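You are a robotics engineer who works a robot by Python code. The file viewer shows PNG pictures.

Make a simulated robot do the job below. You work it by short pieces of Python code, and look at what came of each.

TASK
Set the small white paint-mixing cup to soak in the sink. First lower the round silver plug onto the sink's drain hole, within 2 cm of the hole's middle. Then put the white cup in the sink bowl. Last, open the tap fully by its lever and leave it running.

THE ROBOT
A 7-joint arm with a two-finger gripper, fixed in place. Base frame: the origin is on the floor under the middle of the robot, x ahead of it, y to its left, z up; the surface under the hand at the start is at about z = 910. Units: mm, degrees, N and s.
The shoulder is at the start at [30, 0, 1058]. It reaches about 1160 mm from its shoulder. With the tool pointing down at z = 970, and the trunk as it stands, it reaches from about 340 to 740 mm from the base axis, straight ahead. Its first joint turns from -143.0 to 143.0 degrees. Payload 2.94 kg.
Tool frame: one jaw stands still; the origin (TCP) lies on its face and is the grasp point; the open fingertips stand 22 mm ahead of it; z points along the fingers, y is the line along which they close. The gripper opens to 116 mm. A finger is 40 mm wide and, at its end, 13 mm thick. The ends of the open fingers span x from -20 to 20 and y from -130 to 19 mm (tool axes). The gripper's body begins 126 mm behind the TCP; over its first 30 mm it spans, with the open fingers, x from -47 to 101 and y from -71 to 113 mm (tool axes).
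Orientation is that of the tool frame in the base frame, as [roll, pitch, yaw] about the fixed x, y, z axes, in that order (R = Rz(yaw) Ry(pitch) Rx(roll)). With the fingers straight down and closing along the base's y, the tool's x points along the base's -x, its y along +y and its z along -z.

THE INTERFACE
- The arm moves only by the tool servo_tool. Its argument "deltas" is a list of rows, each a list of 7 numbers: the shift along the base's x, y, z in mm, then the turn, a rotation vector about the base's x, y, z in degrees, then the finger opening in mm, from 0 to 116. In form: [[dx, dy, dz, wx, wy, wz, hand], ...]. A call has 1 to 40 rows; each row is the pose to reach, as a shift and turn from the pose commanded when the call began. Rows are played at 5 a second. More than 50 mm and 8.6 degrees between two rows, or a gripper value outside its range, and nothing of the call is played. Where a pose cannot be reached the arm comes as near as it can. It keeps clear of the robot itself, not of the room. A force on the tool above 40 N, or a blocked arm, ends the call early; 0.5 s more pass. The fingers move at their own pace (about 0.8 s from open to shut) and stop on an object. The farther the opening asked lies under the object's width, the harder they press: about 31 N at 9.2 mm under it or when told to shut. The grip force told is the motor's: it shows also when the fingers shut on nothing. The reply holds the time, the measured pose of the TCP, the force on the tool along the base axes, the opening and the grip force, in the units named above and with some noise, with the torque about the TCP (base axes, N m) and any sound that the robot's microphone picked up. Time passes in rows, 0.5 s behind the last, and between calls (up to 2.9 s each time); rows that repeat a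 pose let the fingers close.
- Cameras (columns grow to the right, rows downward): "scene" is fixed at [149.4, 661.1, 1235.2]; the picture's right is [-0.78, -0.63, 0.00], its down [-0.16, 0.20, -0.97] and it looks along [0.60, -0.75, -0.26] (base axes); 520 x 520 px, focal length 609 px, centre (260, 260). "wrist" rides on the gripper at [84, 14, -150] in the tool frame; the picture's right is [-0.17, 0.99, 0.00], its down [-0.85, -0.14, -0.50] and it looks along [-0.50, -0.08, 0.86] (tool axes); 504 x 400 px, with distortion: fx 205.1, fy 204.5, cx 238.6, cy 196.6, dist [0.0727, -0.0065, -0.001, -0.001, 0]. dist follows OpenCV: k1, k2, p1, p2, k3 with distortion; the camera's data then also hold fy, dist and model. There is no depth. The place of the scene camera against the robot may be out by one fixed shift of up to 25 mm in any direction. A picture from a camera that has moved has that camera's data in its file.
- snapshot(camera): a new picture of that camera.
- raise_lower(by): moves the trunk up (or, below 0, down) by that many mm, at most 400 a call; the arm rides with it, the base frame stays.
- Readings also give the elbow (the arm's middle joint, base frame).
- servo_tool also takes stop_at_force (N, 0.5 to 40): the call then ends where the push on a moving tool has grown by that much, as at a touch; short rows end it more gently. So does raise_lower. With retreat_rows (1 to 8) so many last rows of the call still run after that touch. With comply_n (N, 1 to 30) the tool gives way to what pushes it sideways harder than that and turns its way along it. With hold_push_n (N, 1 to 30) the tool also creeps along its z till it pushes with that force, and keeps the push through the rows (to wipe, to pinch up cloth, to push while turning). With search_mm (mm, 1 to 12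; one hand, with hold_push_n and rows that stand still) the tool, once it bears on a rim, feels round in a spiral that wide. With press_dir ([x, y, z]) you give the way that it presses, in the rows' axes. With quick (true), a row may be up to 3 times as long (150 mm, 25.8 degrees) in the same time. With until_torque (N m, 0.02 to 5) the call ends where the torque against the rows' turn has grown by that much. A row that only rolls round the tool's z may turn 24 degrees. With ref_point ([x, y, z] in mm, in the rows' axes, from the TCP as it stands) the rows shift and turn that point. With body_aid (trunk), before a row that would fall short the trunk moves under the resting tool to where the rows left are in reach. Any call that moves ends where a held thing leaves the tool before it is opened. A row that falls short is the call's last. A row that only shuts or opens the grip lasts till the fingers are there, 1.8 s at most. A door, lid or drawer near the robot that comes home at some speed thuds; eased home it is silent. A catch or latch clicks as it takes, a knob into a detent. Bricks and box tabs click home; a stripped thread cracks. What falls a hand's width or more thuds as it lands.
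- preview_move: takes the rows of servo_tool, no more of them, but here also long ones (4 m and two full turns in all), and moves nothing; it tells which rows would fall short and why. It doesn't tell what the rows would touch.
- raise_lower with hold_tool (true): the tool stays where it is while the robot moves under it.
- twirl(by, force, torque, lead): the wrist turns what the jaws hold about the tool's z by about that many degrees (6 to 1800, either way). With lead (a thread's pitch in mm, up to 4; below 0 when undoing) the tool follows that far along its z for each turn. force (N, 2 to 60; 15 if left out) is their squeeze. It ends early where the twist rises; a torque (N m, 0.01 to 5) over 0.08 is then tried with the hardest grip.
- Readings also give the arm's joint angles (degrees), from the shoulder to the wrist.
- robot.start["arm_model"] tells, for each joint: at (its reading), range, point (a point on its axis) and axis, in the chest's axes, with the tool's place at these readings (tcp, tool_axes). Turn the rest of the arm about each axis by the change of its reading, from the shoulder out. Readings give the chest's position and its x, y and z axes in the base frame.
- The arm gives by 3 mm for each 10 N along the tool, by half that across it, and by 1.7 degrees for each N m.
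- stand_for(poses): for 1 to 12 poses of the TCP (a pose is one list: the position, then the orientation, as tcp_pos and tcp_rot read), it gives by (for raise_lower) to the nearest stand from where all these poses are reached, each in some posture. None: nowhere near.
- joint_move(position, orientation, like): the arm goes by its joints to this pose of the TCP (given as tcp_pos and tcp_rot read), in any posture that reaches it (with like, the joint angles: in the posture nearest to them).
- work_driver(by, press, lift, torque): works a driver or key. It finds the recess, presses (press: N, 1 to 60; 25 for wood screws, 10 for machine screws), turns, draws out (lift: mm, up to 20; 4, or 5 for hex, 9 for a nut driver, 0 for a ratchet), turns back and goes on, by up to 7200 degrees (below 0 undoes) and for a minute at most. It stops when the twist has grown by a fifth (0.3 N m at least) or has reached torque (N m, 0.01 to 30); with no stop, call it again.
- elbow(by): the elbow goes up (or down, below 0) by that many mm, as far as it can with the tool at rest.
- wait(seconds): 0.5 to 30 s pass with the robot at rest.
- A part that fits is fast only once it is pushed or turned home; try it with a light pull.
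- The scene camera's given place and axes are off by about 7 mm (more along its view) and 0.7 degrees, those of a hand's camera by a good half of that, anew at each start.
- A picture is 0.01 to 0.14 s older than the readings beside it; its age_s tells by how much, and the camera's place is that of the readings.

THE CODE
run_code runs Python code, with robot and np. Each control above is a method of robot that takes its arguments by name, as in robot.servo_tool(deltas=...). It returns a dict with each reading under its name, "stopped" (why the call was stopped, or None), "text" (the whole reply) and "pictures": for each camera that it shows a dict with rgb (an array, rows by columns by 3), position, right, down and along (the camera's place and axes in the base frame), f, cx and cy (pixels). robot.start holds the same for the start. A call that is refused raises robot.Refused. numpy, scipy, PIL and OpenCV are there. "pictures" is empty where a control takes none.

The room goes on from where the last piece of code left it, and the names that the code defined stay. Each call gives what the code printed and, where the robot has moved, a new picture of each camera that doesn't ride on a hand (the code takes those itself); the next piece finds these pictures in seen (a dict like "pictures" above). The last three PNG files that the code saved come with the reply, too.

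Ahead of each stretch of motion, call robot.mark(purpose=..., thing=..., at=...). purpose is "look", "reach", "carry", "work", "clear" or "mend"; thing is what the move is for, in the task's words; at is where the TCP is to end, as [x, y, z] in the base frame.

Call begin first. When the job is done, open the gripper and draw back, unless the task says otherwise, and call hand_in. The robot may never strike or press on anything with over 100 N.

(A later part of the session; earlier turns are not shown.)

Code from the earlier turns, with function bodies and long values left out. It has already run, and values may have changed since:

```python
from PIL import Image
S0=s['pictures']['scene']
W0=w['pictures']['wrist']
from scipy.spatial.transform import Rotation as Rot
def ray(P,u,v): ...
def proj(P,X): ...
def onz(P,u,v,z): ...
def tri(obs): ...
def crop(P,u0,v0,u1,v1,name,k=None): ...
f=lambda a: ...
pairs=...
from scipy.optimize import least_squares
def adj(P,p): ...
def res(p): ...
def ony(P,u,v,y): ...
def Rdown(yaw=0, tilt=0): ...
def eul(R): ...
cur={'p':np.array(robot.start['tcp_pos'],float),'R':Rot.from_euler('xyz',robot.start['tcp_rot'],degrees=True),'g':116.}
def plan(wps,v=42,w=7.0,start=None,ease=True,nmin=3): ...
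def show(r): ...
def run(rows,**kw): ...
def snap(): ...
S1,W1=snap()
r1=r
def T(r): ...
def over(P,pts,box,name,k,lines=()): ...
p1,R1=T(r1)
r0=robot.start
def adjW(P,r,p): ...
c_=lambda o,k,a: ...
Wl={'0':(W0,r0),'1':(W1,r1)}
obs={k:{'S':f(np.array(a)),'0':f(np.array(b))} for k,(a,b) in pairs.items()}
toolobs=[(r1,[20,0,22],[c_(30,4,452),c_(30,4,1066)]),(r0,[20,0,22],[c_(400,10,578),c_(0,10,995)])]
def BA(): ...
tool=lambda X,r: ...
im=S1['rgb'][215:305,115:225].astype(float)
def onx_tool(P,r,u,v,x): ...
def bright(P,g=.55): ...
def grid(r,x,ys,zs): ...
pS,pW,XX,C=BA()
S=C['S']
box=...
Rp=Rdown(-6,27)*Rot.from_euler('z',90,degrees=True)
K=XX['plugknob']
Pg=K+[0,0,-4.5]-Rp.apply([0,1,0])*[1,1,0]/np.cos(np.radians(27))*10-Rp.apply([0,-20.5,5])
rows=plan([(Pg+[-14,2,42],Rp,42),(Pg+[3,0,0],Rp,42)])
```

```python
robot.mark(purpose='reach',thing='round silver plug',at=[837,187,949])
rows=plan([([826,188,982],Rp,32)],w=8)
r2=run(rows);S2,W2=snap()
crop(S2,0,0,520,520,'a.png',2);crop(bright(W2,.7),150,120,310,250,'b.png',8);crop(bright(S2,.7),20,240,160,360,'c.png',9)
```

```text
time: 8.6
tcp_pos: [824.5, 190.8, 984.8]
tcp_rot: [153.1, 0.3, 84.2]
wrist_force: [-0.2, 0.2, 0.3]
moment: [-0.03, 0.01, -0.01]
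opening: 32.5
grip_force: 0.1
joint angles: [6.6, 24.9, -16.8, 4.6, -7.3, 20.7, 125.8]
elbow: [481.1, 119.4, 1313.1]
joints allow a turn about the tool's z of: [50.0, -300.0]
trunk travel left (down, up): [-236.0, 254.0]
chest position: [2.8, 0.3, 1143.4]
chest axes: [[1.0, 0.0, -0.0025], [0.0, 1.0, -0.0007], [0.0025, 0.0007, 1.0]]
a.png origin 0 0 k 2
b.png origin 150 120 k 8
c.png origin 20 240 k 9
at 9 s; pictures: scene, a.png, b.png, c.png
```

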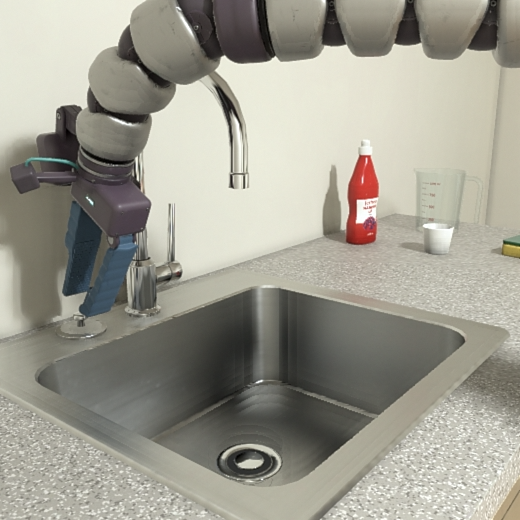

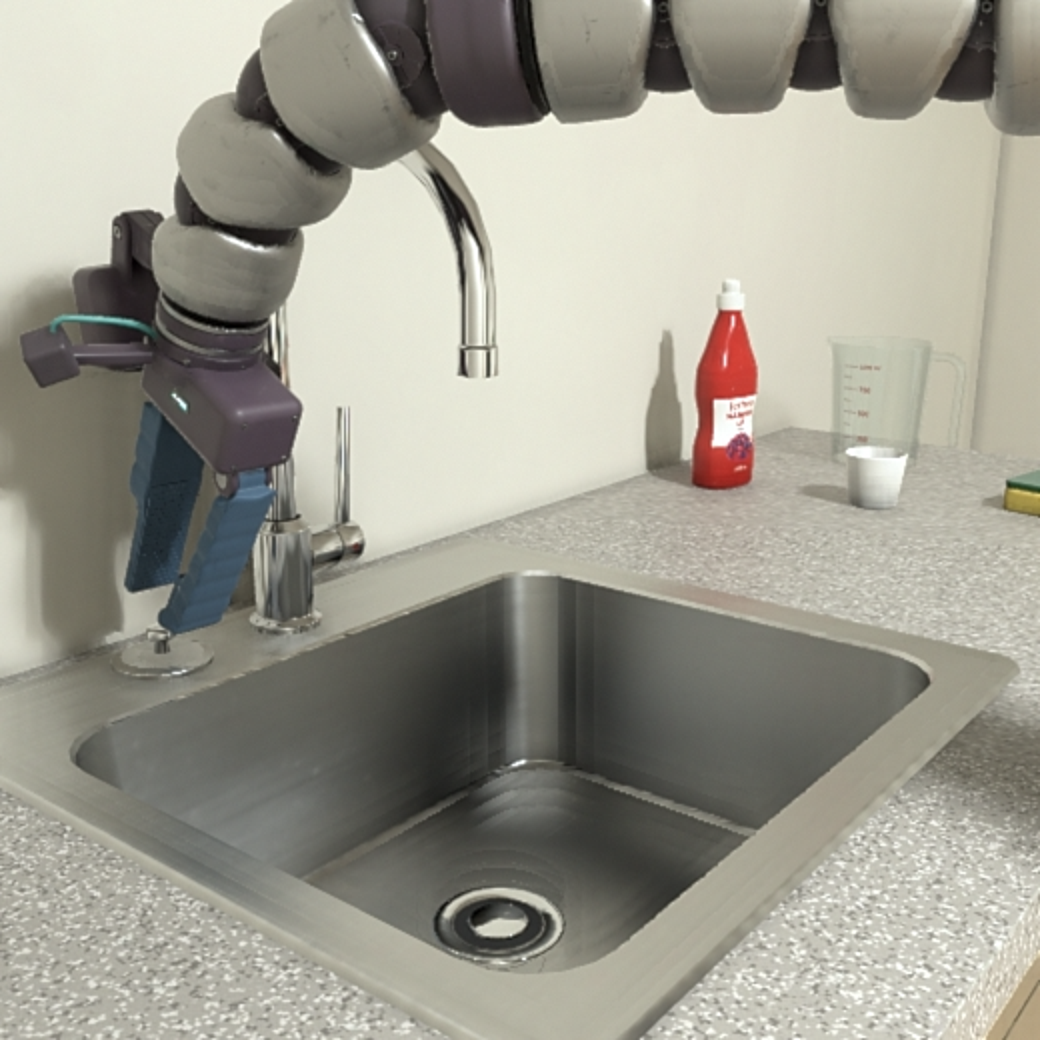

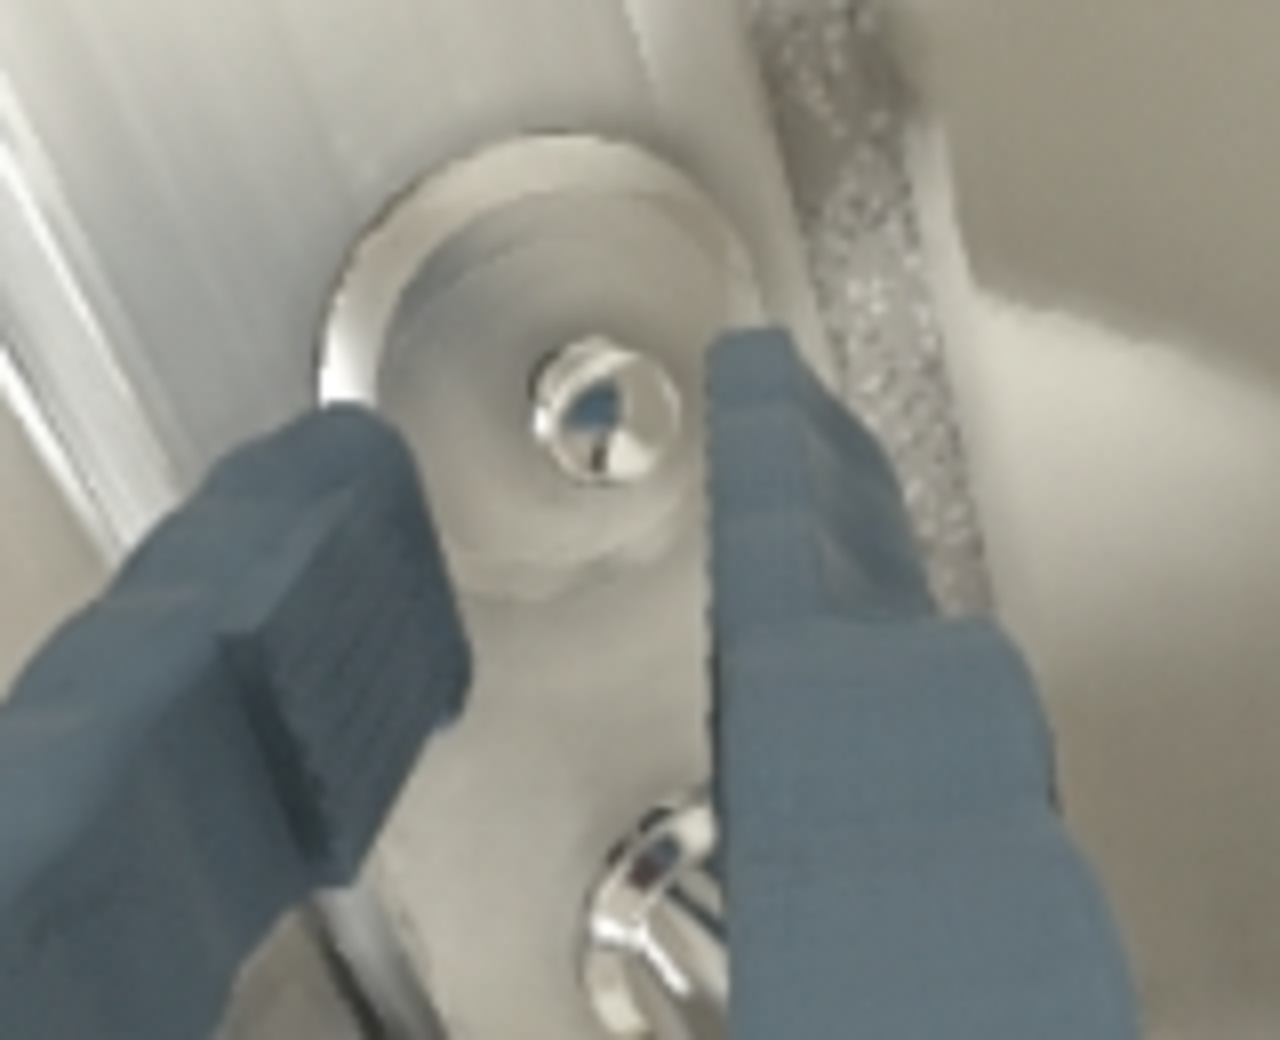

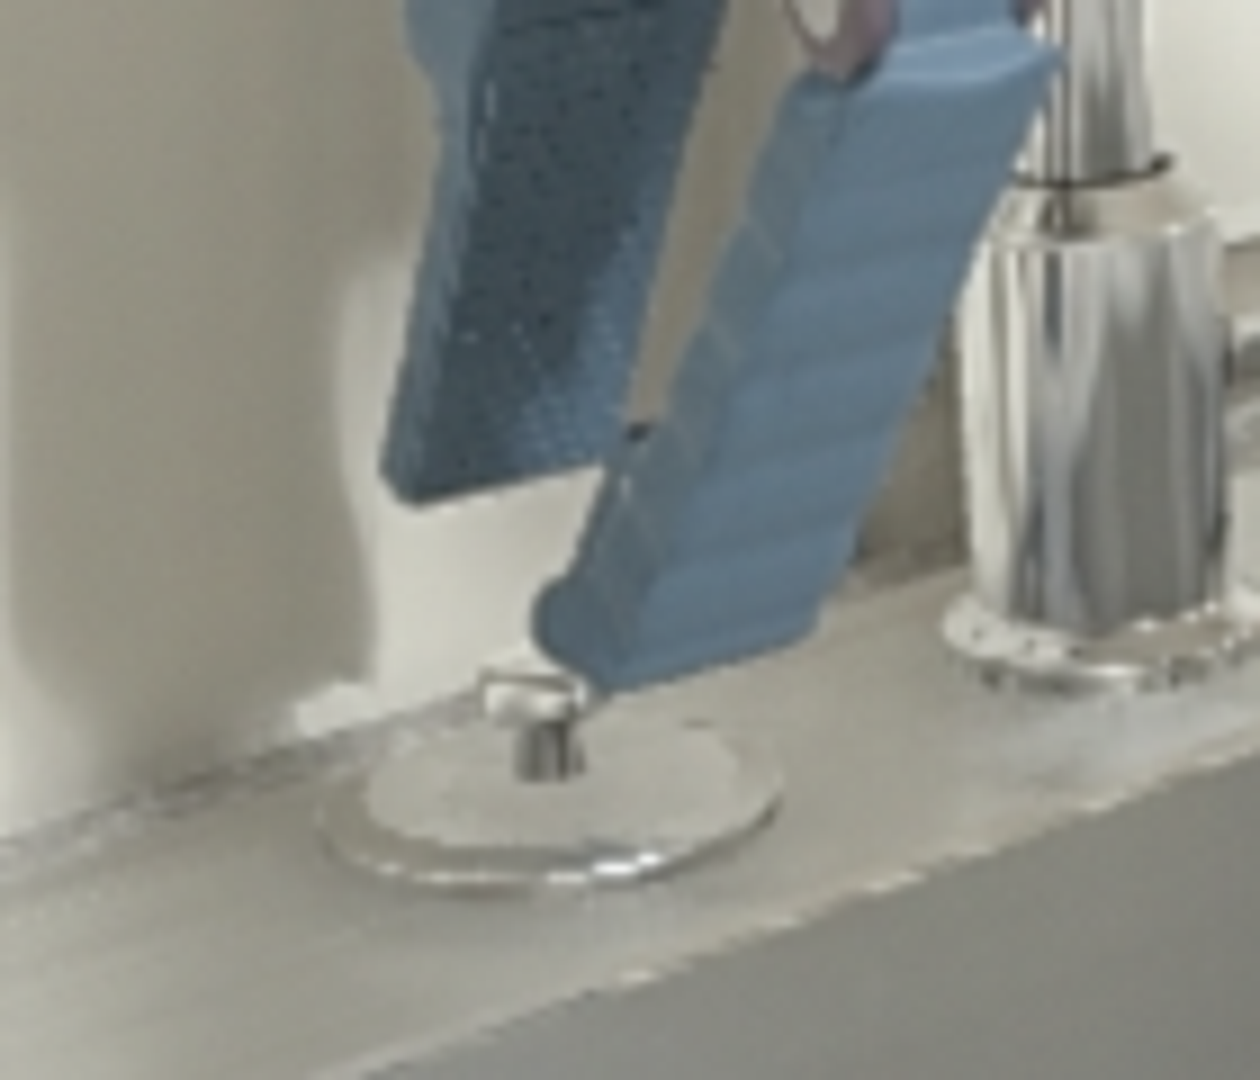

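```python
cur['p']=np.array(r2['tcp_pos'],float)
Wl['2']=(W2,r2)
obs['plugknob']['2']=np.array([c_(150,8,614),c_(120,8,418)])
toolobs.append((r2,[20,0,22],[c_(20,9,412),c_(240,9,506)]))
pS,pW,XX,C=BA();S=C['S']
p2,R2=T(r2)
print('fixed tip',onx_tool(S,r2,c_(20,9,412),c_(240,9,506),20))
for n,a in [('round inner',(531,620)),('round centre',(570,620)),('lowest',(605,696))]:
    x=onx_tool(S,r2,c_(20,9,a[0]),c_(240,9,a[1]),20);print(n,x,R2.apply(x))
x=onx_tool(S,r2,c_(20,9,815),c_(240,9,636),-20);print('far lowest',x,R2.apply(x))
K=XX['plugknob'];print('knob in tool',tool(K,r2),K-p2)
def circ(c,r):
    t=np.linspace(0,2*np.pi,40);return np.array(c)+np.stack([r*np.cos(t),r*np.sin(t),0*t],1)
L=[circ(K+[0,0,-1],9.5),circ(K+[0,0,-7],9.5),circ(K+[0,0,-18],5),circ(K+[0,0,-23],34),circ(K+[0,0,-20],28)]
print('wall',onz(C['2'],c_(150,8,940),c_(120,8,350),910))
over(bright(C['2'],.7),[],(170,120,270,210),'a.png',11,L)
over(bright(adj(S2,pS),.7),[],(45,275,125,350),'b.png',14,L+grid(r2,20,[-46,-32,0],[0,10,22]))
crop(W2,0,0,504,400,'c.png',3)
```

```text
[1.14, -11.8, -12.92, -0.02, -0.09, -0.24, -0.24, -1.22, -3.73, -0.21, -0.19, 0.32] 11.322027129461475
drain [623.3  81.3 737.9]
plugknob [832.2 188.7 937.5]
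levertop [ 826.4   16.7 1067.3]
cuprim [ 632.1 -547.6  965.3]
bottletop [ 798.3 -525.4 1133.8]
leverhub [823.5  25.  964.6]
tapbase [825.1  83.8 912.9]
collar [827.7  82.5 995. ]
fixed tip [20.  -3.9 15.7]
round inner [ 20.  -37.3   9.7] [-26.7  22.7 -25.7]
round centre [ 20.  -46.1   2.2] [-37.9  23.8 -22.9]
lowest [ 20.  -57.6   6.9] [-46.   24.6 -32.3]
far lowest [-20.  -50.7  14.7] [-40.5 -16.2 -35.9]
knob in tool [ -1.  -14.4  45.7] [  7.7  -2.1 -47.3]
wall [897.4 161.2 910. ]
c.png origin 0 0 k 3
at 9 s; pictures: a.png, b.png, c.png
```

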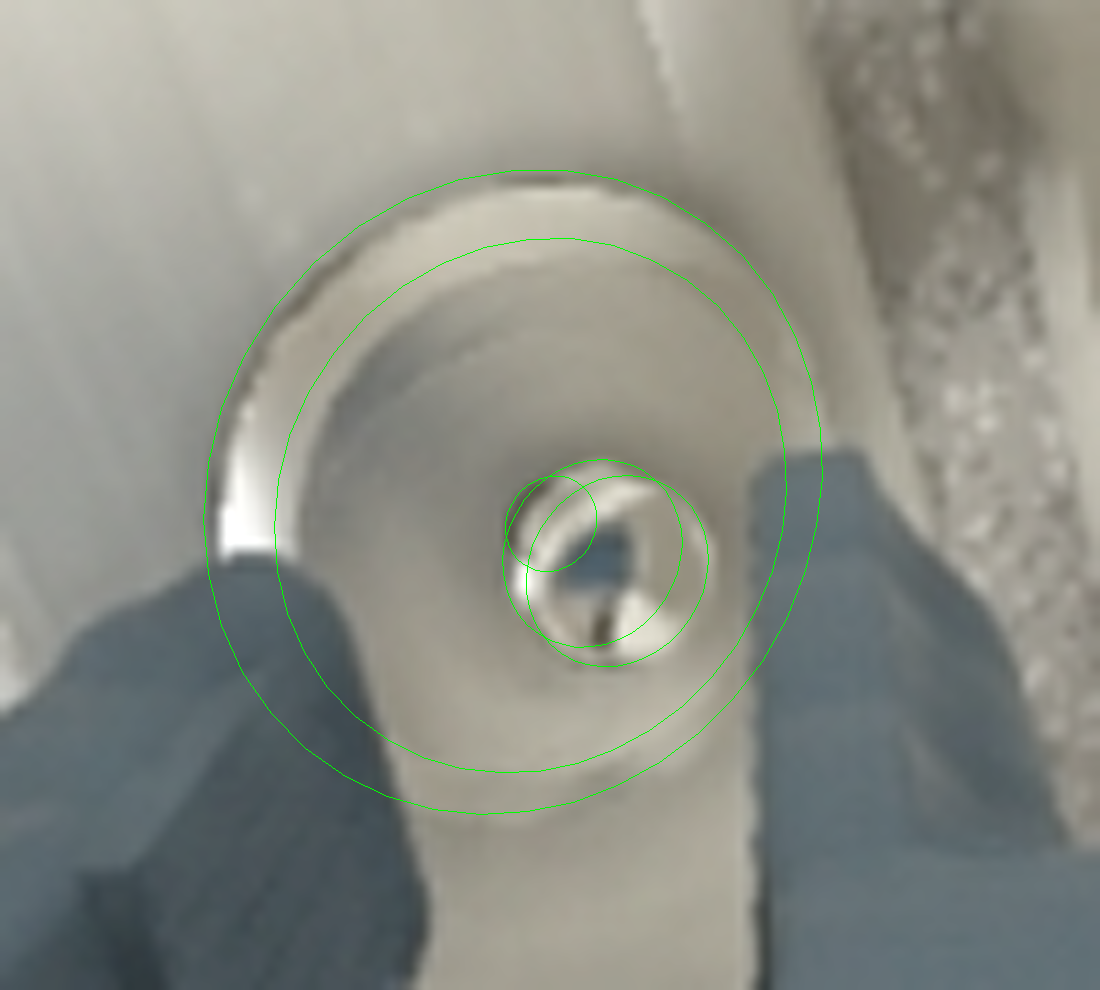

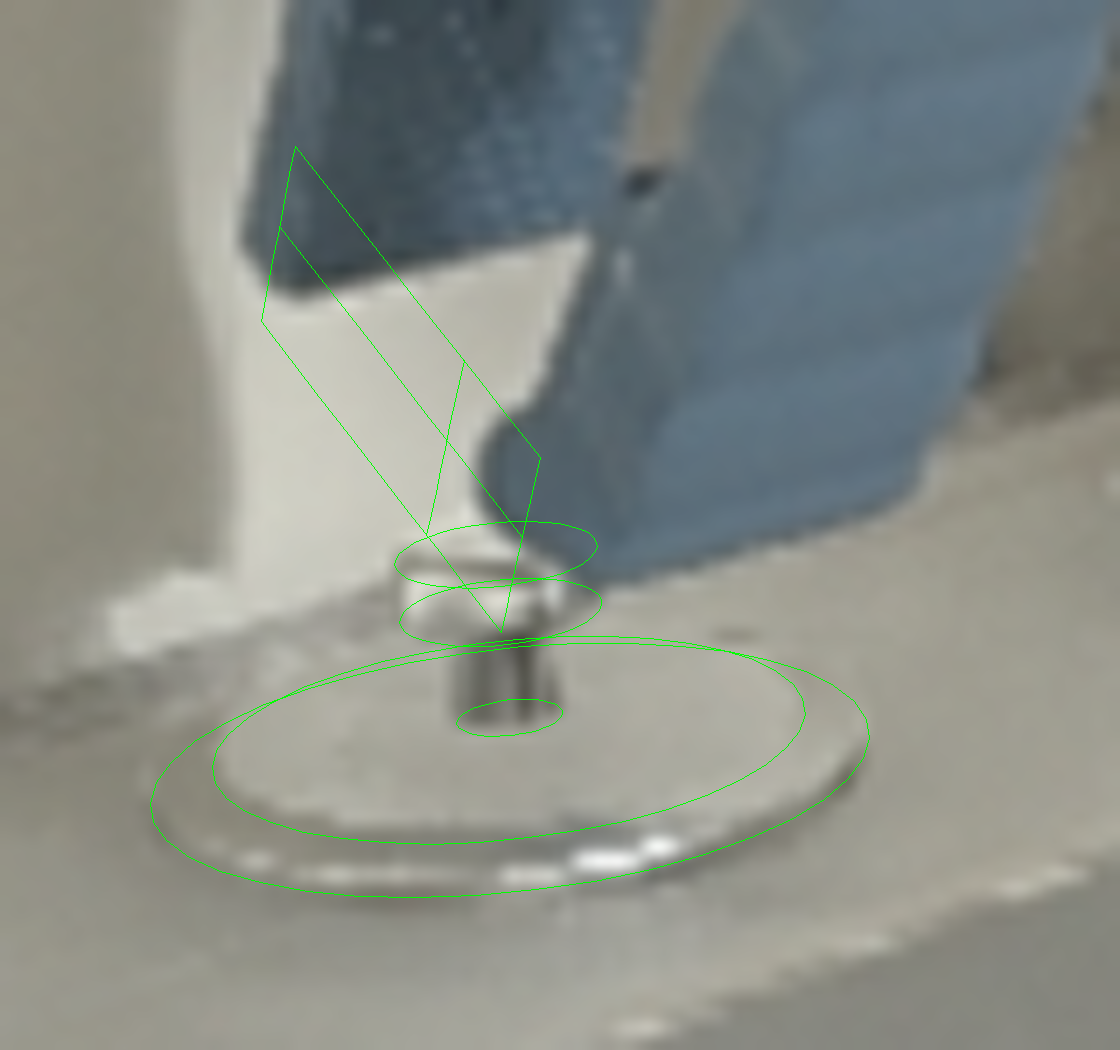

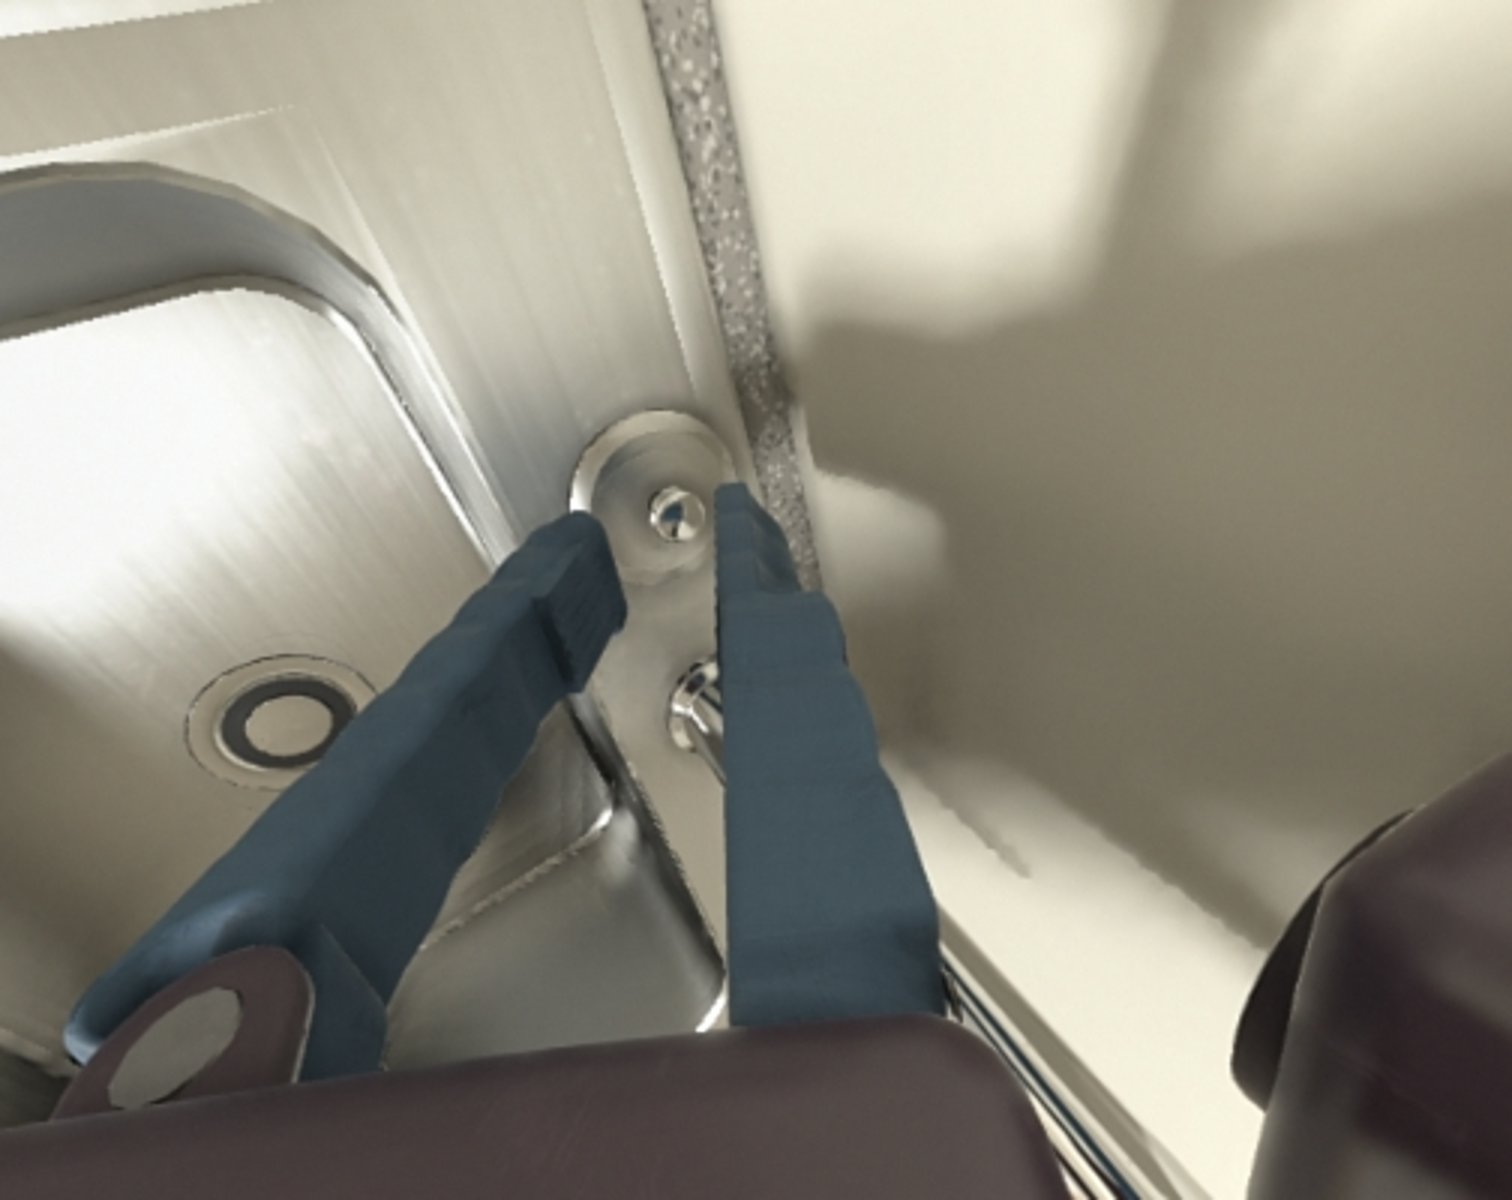

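```python
robot.mark(purpose='reach',thing='round silver plug',at=[838,188,949])
rows=plan([([835.5,188.5,962],Rp,27),([838,188.1,949],Rp,26)],v=6,ease=False)
r3=run(rows,stop_at_force=4);S3,W3=snap()
crop(bright(W3,.7),150,120,310,250,'b.png',8);crop(bright(S3,.7),45,275,125,350,'c.png',14)
```

```text
time: 11.1
tcp_pos: [838.6, 186.4, 950.3]
tcp_rot: [153.3, -0.2, 83.5]
wrist_force: [-1.3, 0.5, 2.9]
moment: [0.02, 0.12, 0.03]
opening: 26.0
grip_force: 0.1
joint angles: [5.5, 27.2, -15.5, 3.1, -10.7, 20.8, 125.8]
elbow: [493.4, 112.9, 1271.9]
joints allow a turn about the tool's z of: [50.0, -290.0]
trunk travel left (down, up): [-236.0, 254.0]
chest position: [2.6, 0.2, 1143.4]
chest axes: [[1.0, 0.0, -0.0023], [0.0, 1.0, -0.0006], [0.0023, 0.0006, 1.0]]
b.png origin 150 120 k 8
c.png origin 45 275 k 14
at 11 s; pictures: scene, b.png, c.png
```

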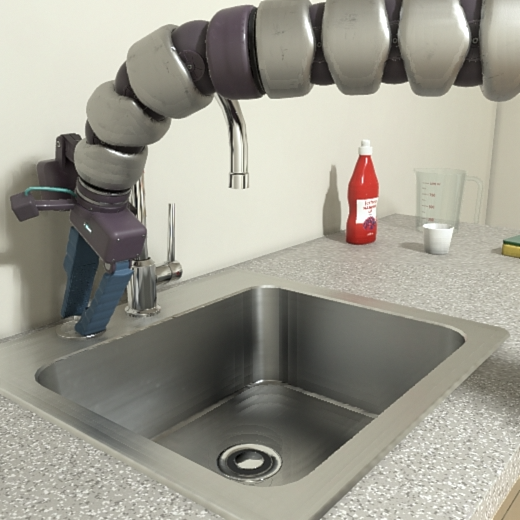

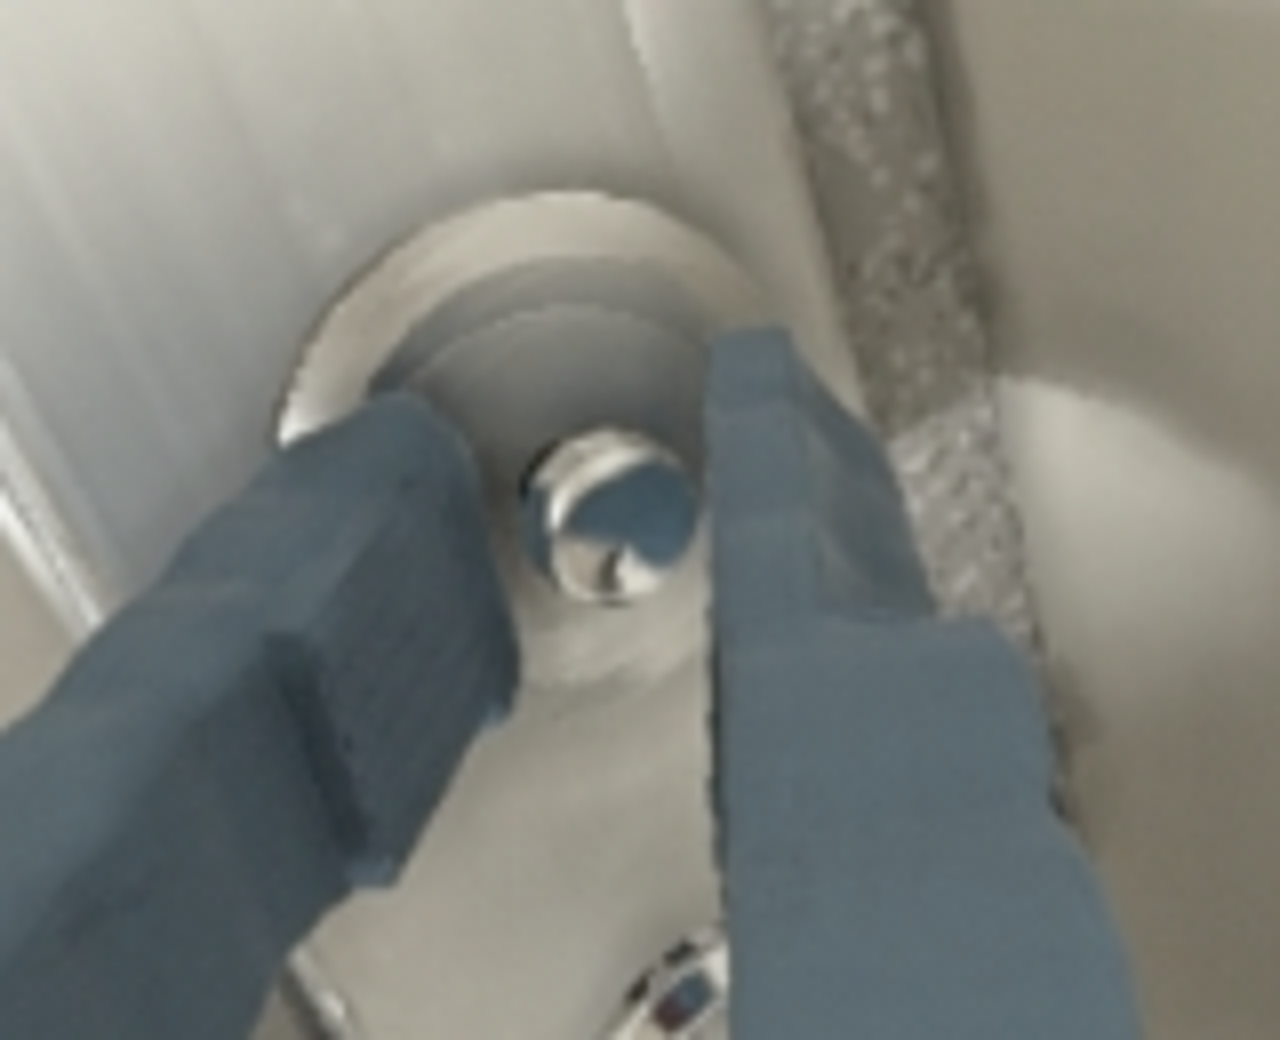

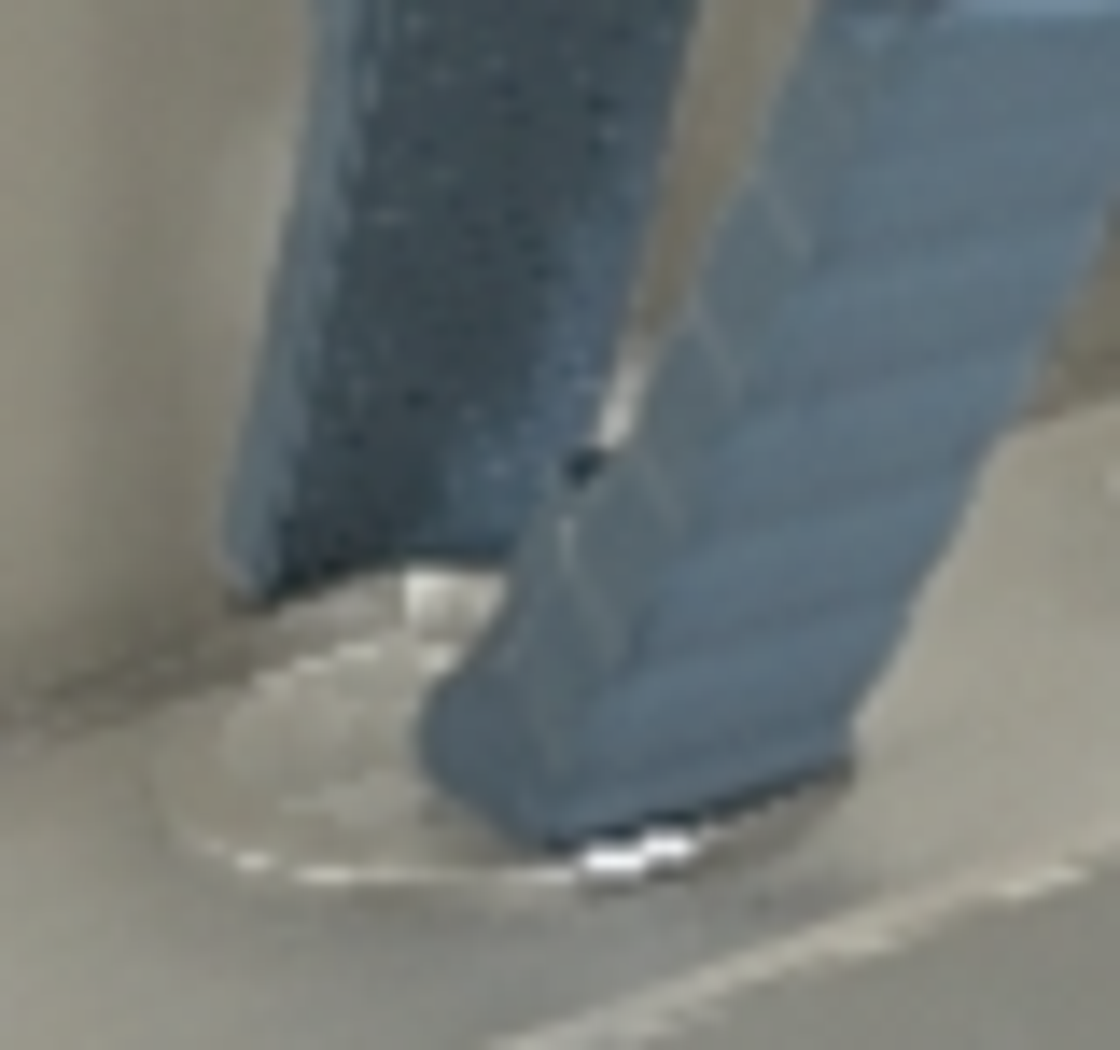

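```python
robot.mark(purpose='reach',thing='round silver plug',at=[838,188,947.5])
r4=run([[0,0,0,0,0,0,21],[0,0,-1.5,0,0,0,18],[0,0,-1.5,0,0,0,12],[0,0,-1.5,0,0,0,5]]);S4,W4=snap()
crop(bright(W4,.7),150,120,310,250,'b.png',8);crop(bright(S4,.7),45,275,125,350,'c.png',14)
```

```text
time: 12.4
tcp_pos: [838.6, 185.5, 946.2]
tcp_rot: [153.4, -0.1, 83.9]
wrist_force: [-0.9, 0.7, 1.2]
mean force: [-0.61, -0.17, 0.47]
moment: [0.0, 0.08, 0.0]
opening: 19.9
grip_force: 28.3
joint angles: [5.5, 27.2, -15.5, 3.1, -10.8, 20.7, 125.5]
elbow: [495.5, 112.8, 1273.9]
joints allow a turn about the tool's z of: [50.0, -290.0]
trunk travel left (down, up): [-236.0, 254.0]
chest position: [2.8, 0.2, 1143.4]
chest axes: [[1.0, 0.0, -0.0024], [0.0, 1.0, -0.0006], [0.0024, 0.0006, 1.0]]
b.png origin 150 120 k 8
c.png origin 45 275 k 14
at 12 s; pictures: scene, b.png, c.png
```

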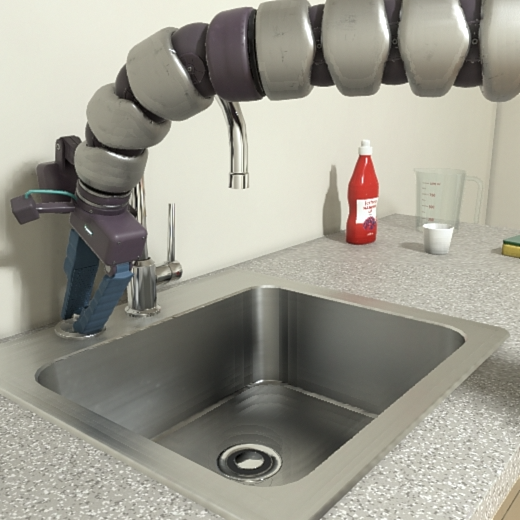

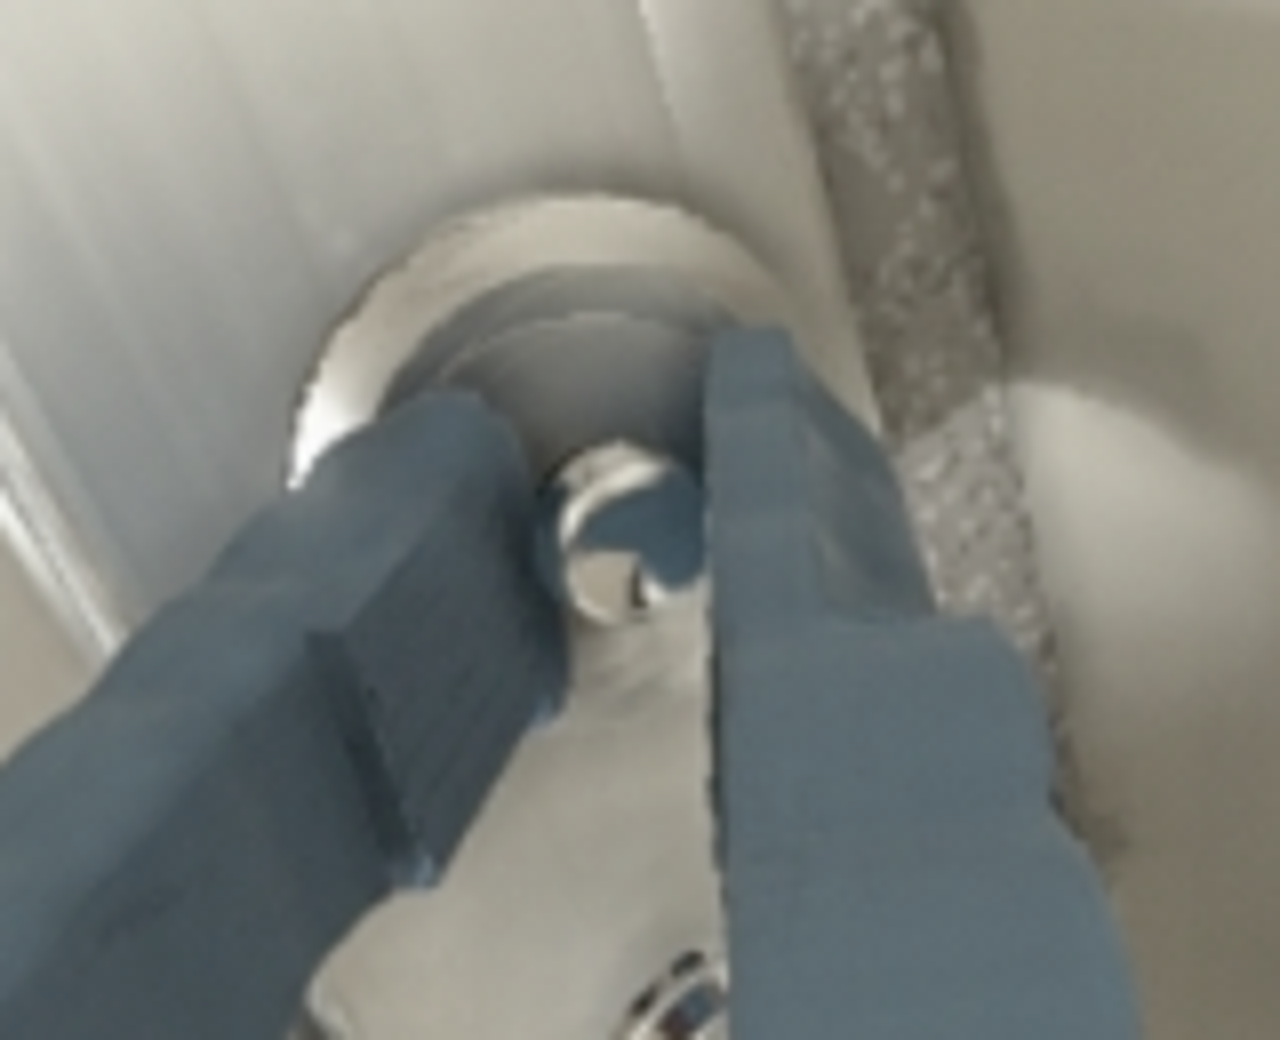

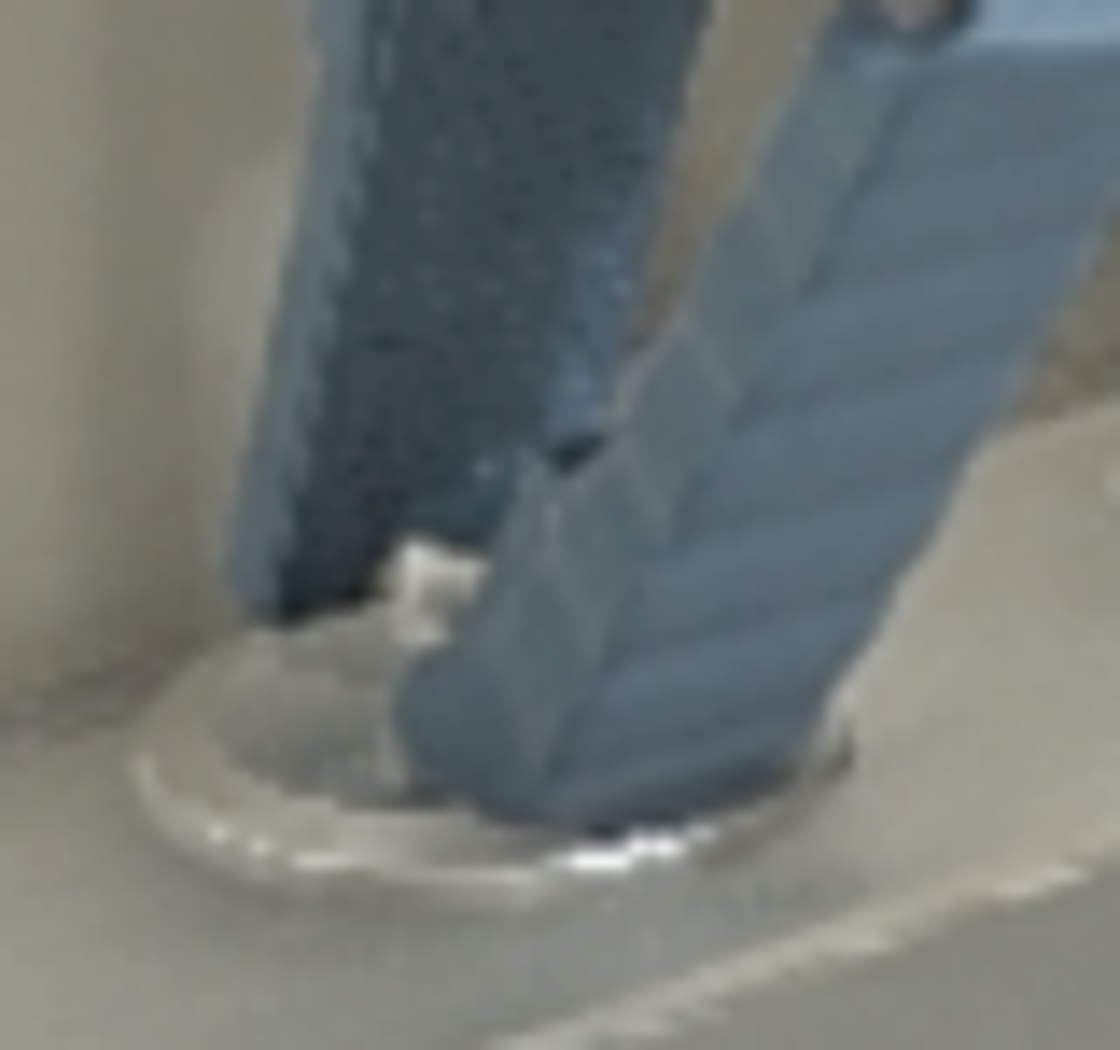

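```python
obs['drain']['2']=f(np.array([288,722]))
pS,pW,XX,C=BA();S=C['S']
D=XX['drain']
Rd=Rdown(-6,23)*Rot.from_euler('z',90,degrees=True)
off=Rd.apply(tool(np.array([834,188.7,912]),r4));print(off)
Pd=D-off;print(Pd)
rows=plan([([828,190,978],Rp,5),([735,195,975],Rp,5),([662,185,892],Rp,5),([636,148,842],Rd,5),(Pd+[0,0,24],Rd,5)],v=30)
print(len(rows),robot.preview_move(deltas=rows)['text'])
robot.mark(purpose='carry',thing='round silver plug',at=[float(a) for a in Pd])
r5=run(rows);S5,W5=snap()
crop(S5,0,0,520,520,'a.png',2);crop(bright(W5,.7),130,100,330,260,'b.png',6);crop(bright(S5,.7),195,400,305,500,'c.png',10)
```

```text
[1.64, -11.47, -12.21, -0.02, -0.01, -0.28, -0.44, -1.43, -3.92, -0.25, -0.09, 0.37] 11.760191621213014
drain [622.5  81.4 738.3]
plugknob [832.1 188.7 937.3]
levertop [ 826.4   16.4 1067.1]
cuprim [ 631.3 -547.4  965.3]
bottletop [ 797.7 -525.5 1133.5]
leverhub [823.2  24.8 964.3]
tapbase [824.8  83.7 912.7]
collar [827.5  82.4 994.7]
[ -6.7   3.4 -33.8]
[629.3  78.1 772.1]
16 every row is in reach
time: 16.1
tcp_pos: [629.0, 75.9, 796.8]
tcp_rot: [156.9, -0.2, 83.7]
wrist_force: [0.4, 0.4, -0.9]
moment: [0.01, 0.0, -0.02]
opening: 19.4
grip_force: 26.2
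joint angles: [-3.2, 19.8, -10.4, 25.7, 8.1, -1.5, 111.4]
elbow: [432.3, 101.5, 1289.1]
joints allow a turn about the tool's z of: [180.0, -360.0]
trunk travel left (down, up): [-236.0, 254.0]
chest position: [2.4, 0.1, 1143.4]
chest axes: [[1.0, 0.0, -0.0021], [0.0, 1.0, -0.0005], [0.0021, 0.0005, 1.0]]
a.png origin 0 0 k 2
b.png origin 130 100 k 6
c.png origin 195 400 k 10
at 16 s; pictures: scene, a.png, b.png, c.png
```

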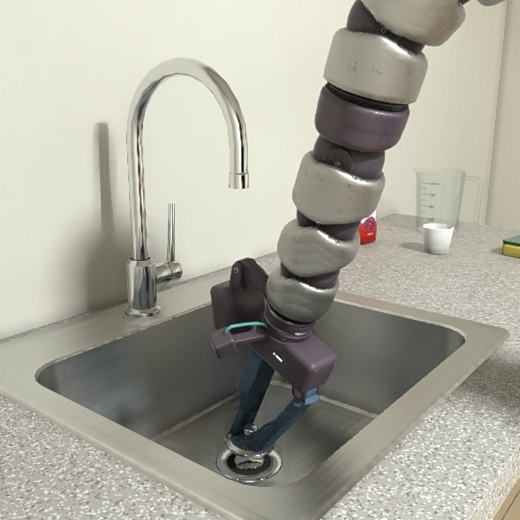

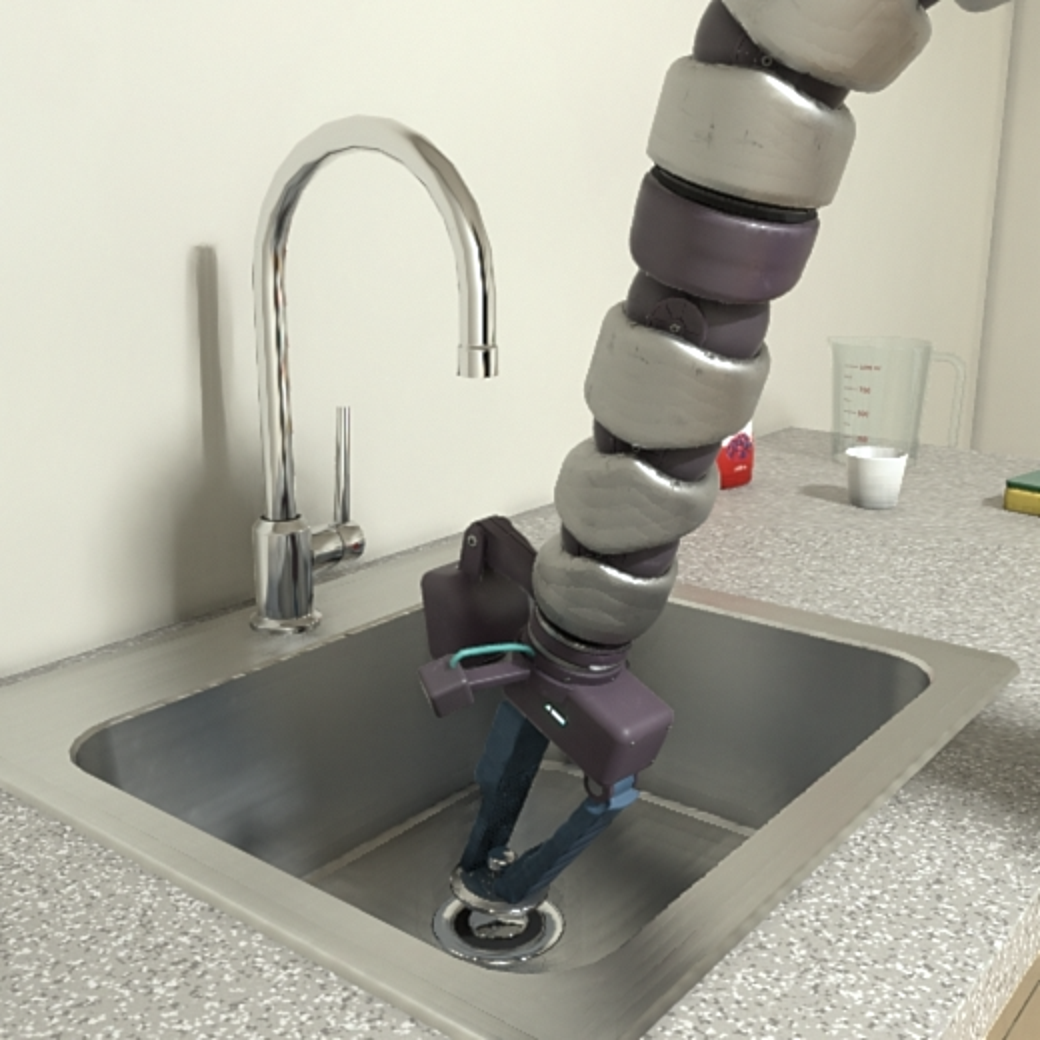

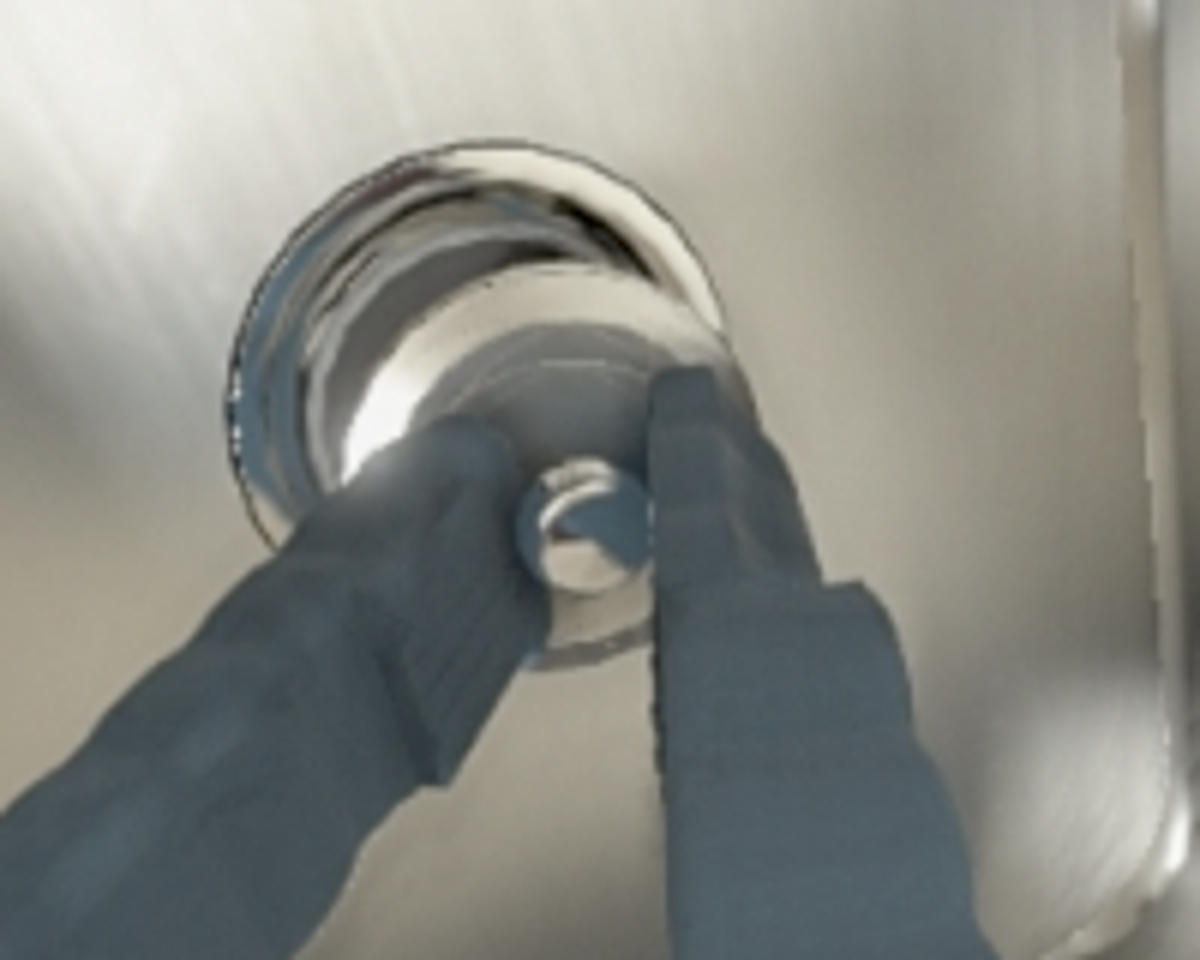

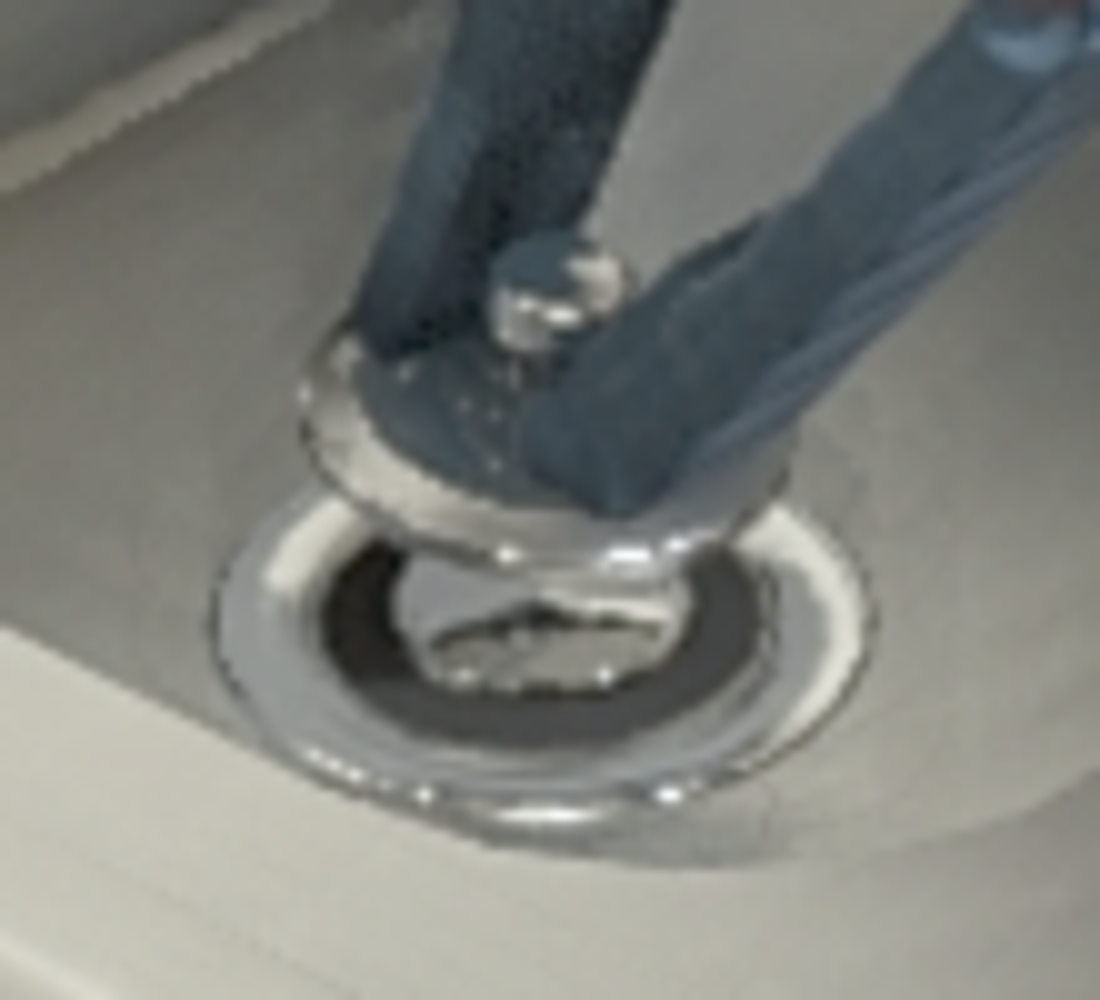

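```python
def fitcirc(views,c0,r0_,tilt=False,fixr=None):
    t=np.linspace(0,2*np.pi,1500)
    def pts(p):
        R=Rot.from_rotvec([p[4],p[5],0],degrees=True) if tilt else Rot.identity()
        return p[:3]+R.apply(np.stack([p[3]*np.cos(t),p[3]*np.sin(t),0*t],1))
    def res(p):
        X=pts(p);r=[]
        for P,uv in views:
            q=proj(P,X)
            for a in uv:
                i=np.argmin(((q[:-1]-a)**2).sum(1));d=q[i+1]-q[i];d/=np.linalg.norm(d);e=a-q[i];r.append(d[0]*e[1]-d[1]*e[0])
        r+=[p[4]*.01,p[5]*.01]
        if fixr:r.append((p[3]-fixr)*3)
        return r
    o=least_squares(res,np.r_[c0,r0_,0.1,0.1],diff_step=1e-4);return o.x,o.cost
Wc=adjW(W5,r5,pW)
w_=lambda L:[np.array([c_(130,6,u),c_(100,6,v)]) for u,v in L];s_=lambda L:[np.array([c_(195,10,u),c_(400,10,v)]) for u,v in L]
print('drain',fitcirc([(Wc,w_([(272,548),(228,420),(250,300),(340,190),(495,142),(620,180),(720,325)])),(S,s_([(212,630),(260,520),(255,735),(876,620),(820,510),(800,750),(700,805)]))],D,43))
print('plug',fitcirc([(Wc,w_([(343,460),(385,360),(460,290),(560,262),(660,283),(730,350),(560,668),(640,645)])),(S,s_([(300,420),(335,335),(350,500),(450,555),(560,574),(690,555),(770,500),(797,440)]))],D+[0,0,28],33,True))
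print('knob',tri([(Wc,*w_([(600,540)])[0]),(S,*s_([(562,272)])[0])]))
print(cur['p'])
```

```text
drain (array([623.4,  79.9, 736.8,  46. ,   0. ,   0. ]), np.float64(1.0168314770189837))
plug (array([624.1,  77.6, 767.5,  34.3,  -1.8,  -5.3]), np.float64(0.4524092426957436))
knob (array([621.9,  77.5, 789.9]), [0.1, 0.1])
[629.3  78.1 796.1]
at 16 s; pictures: none, as the robot has not moved
```

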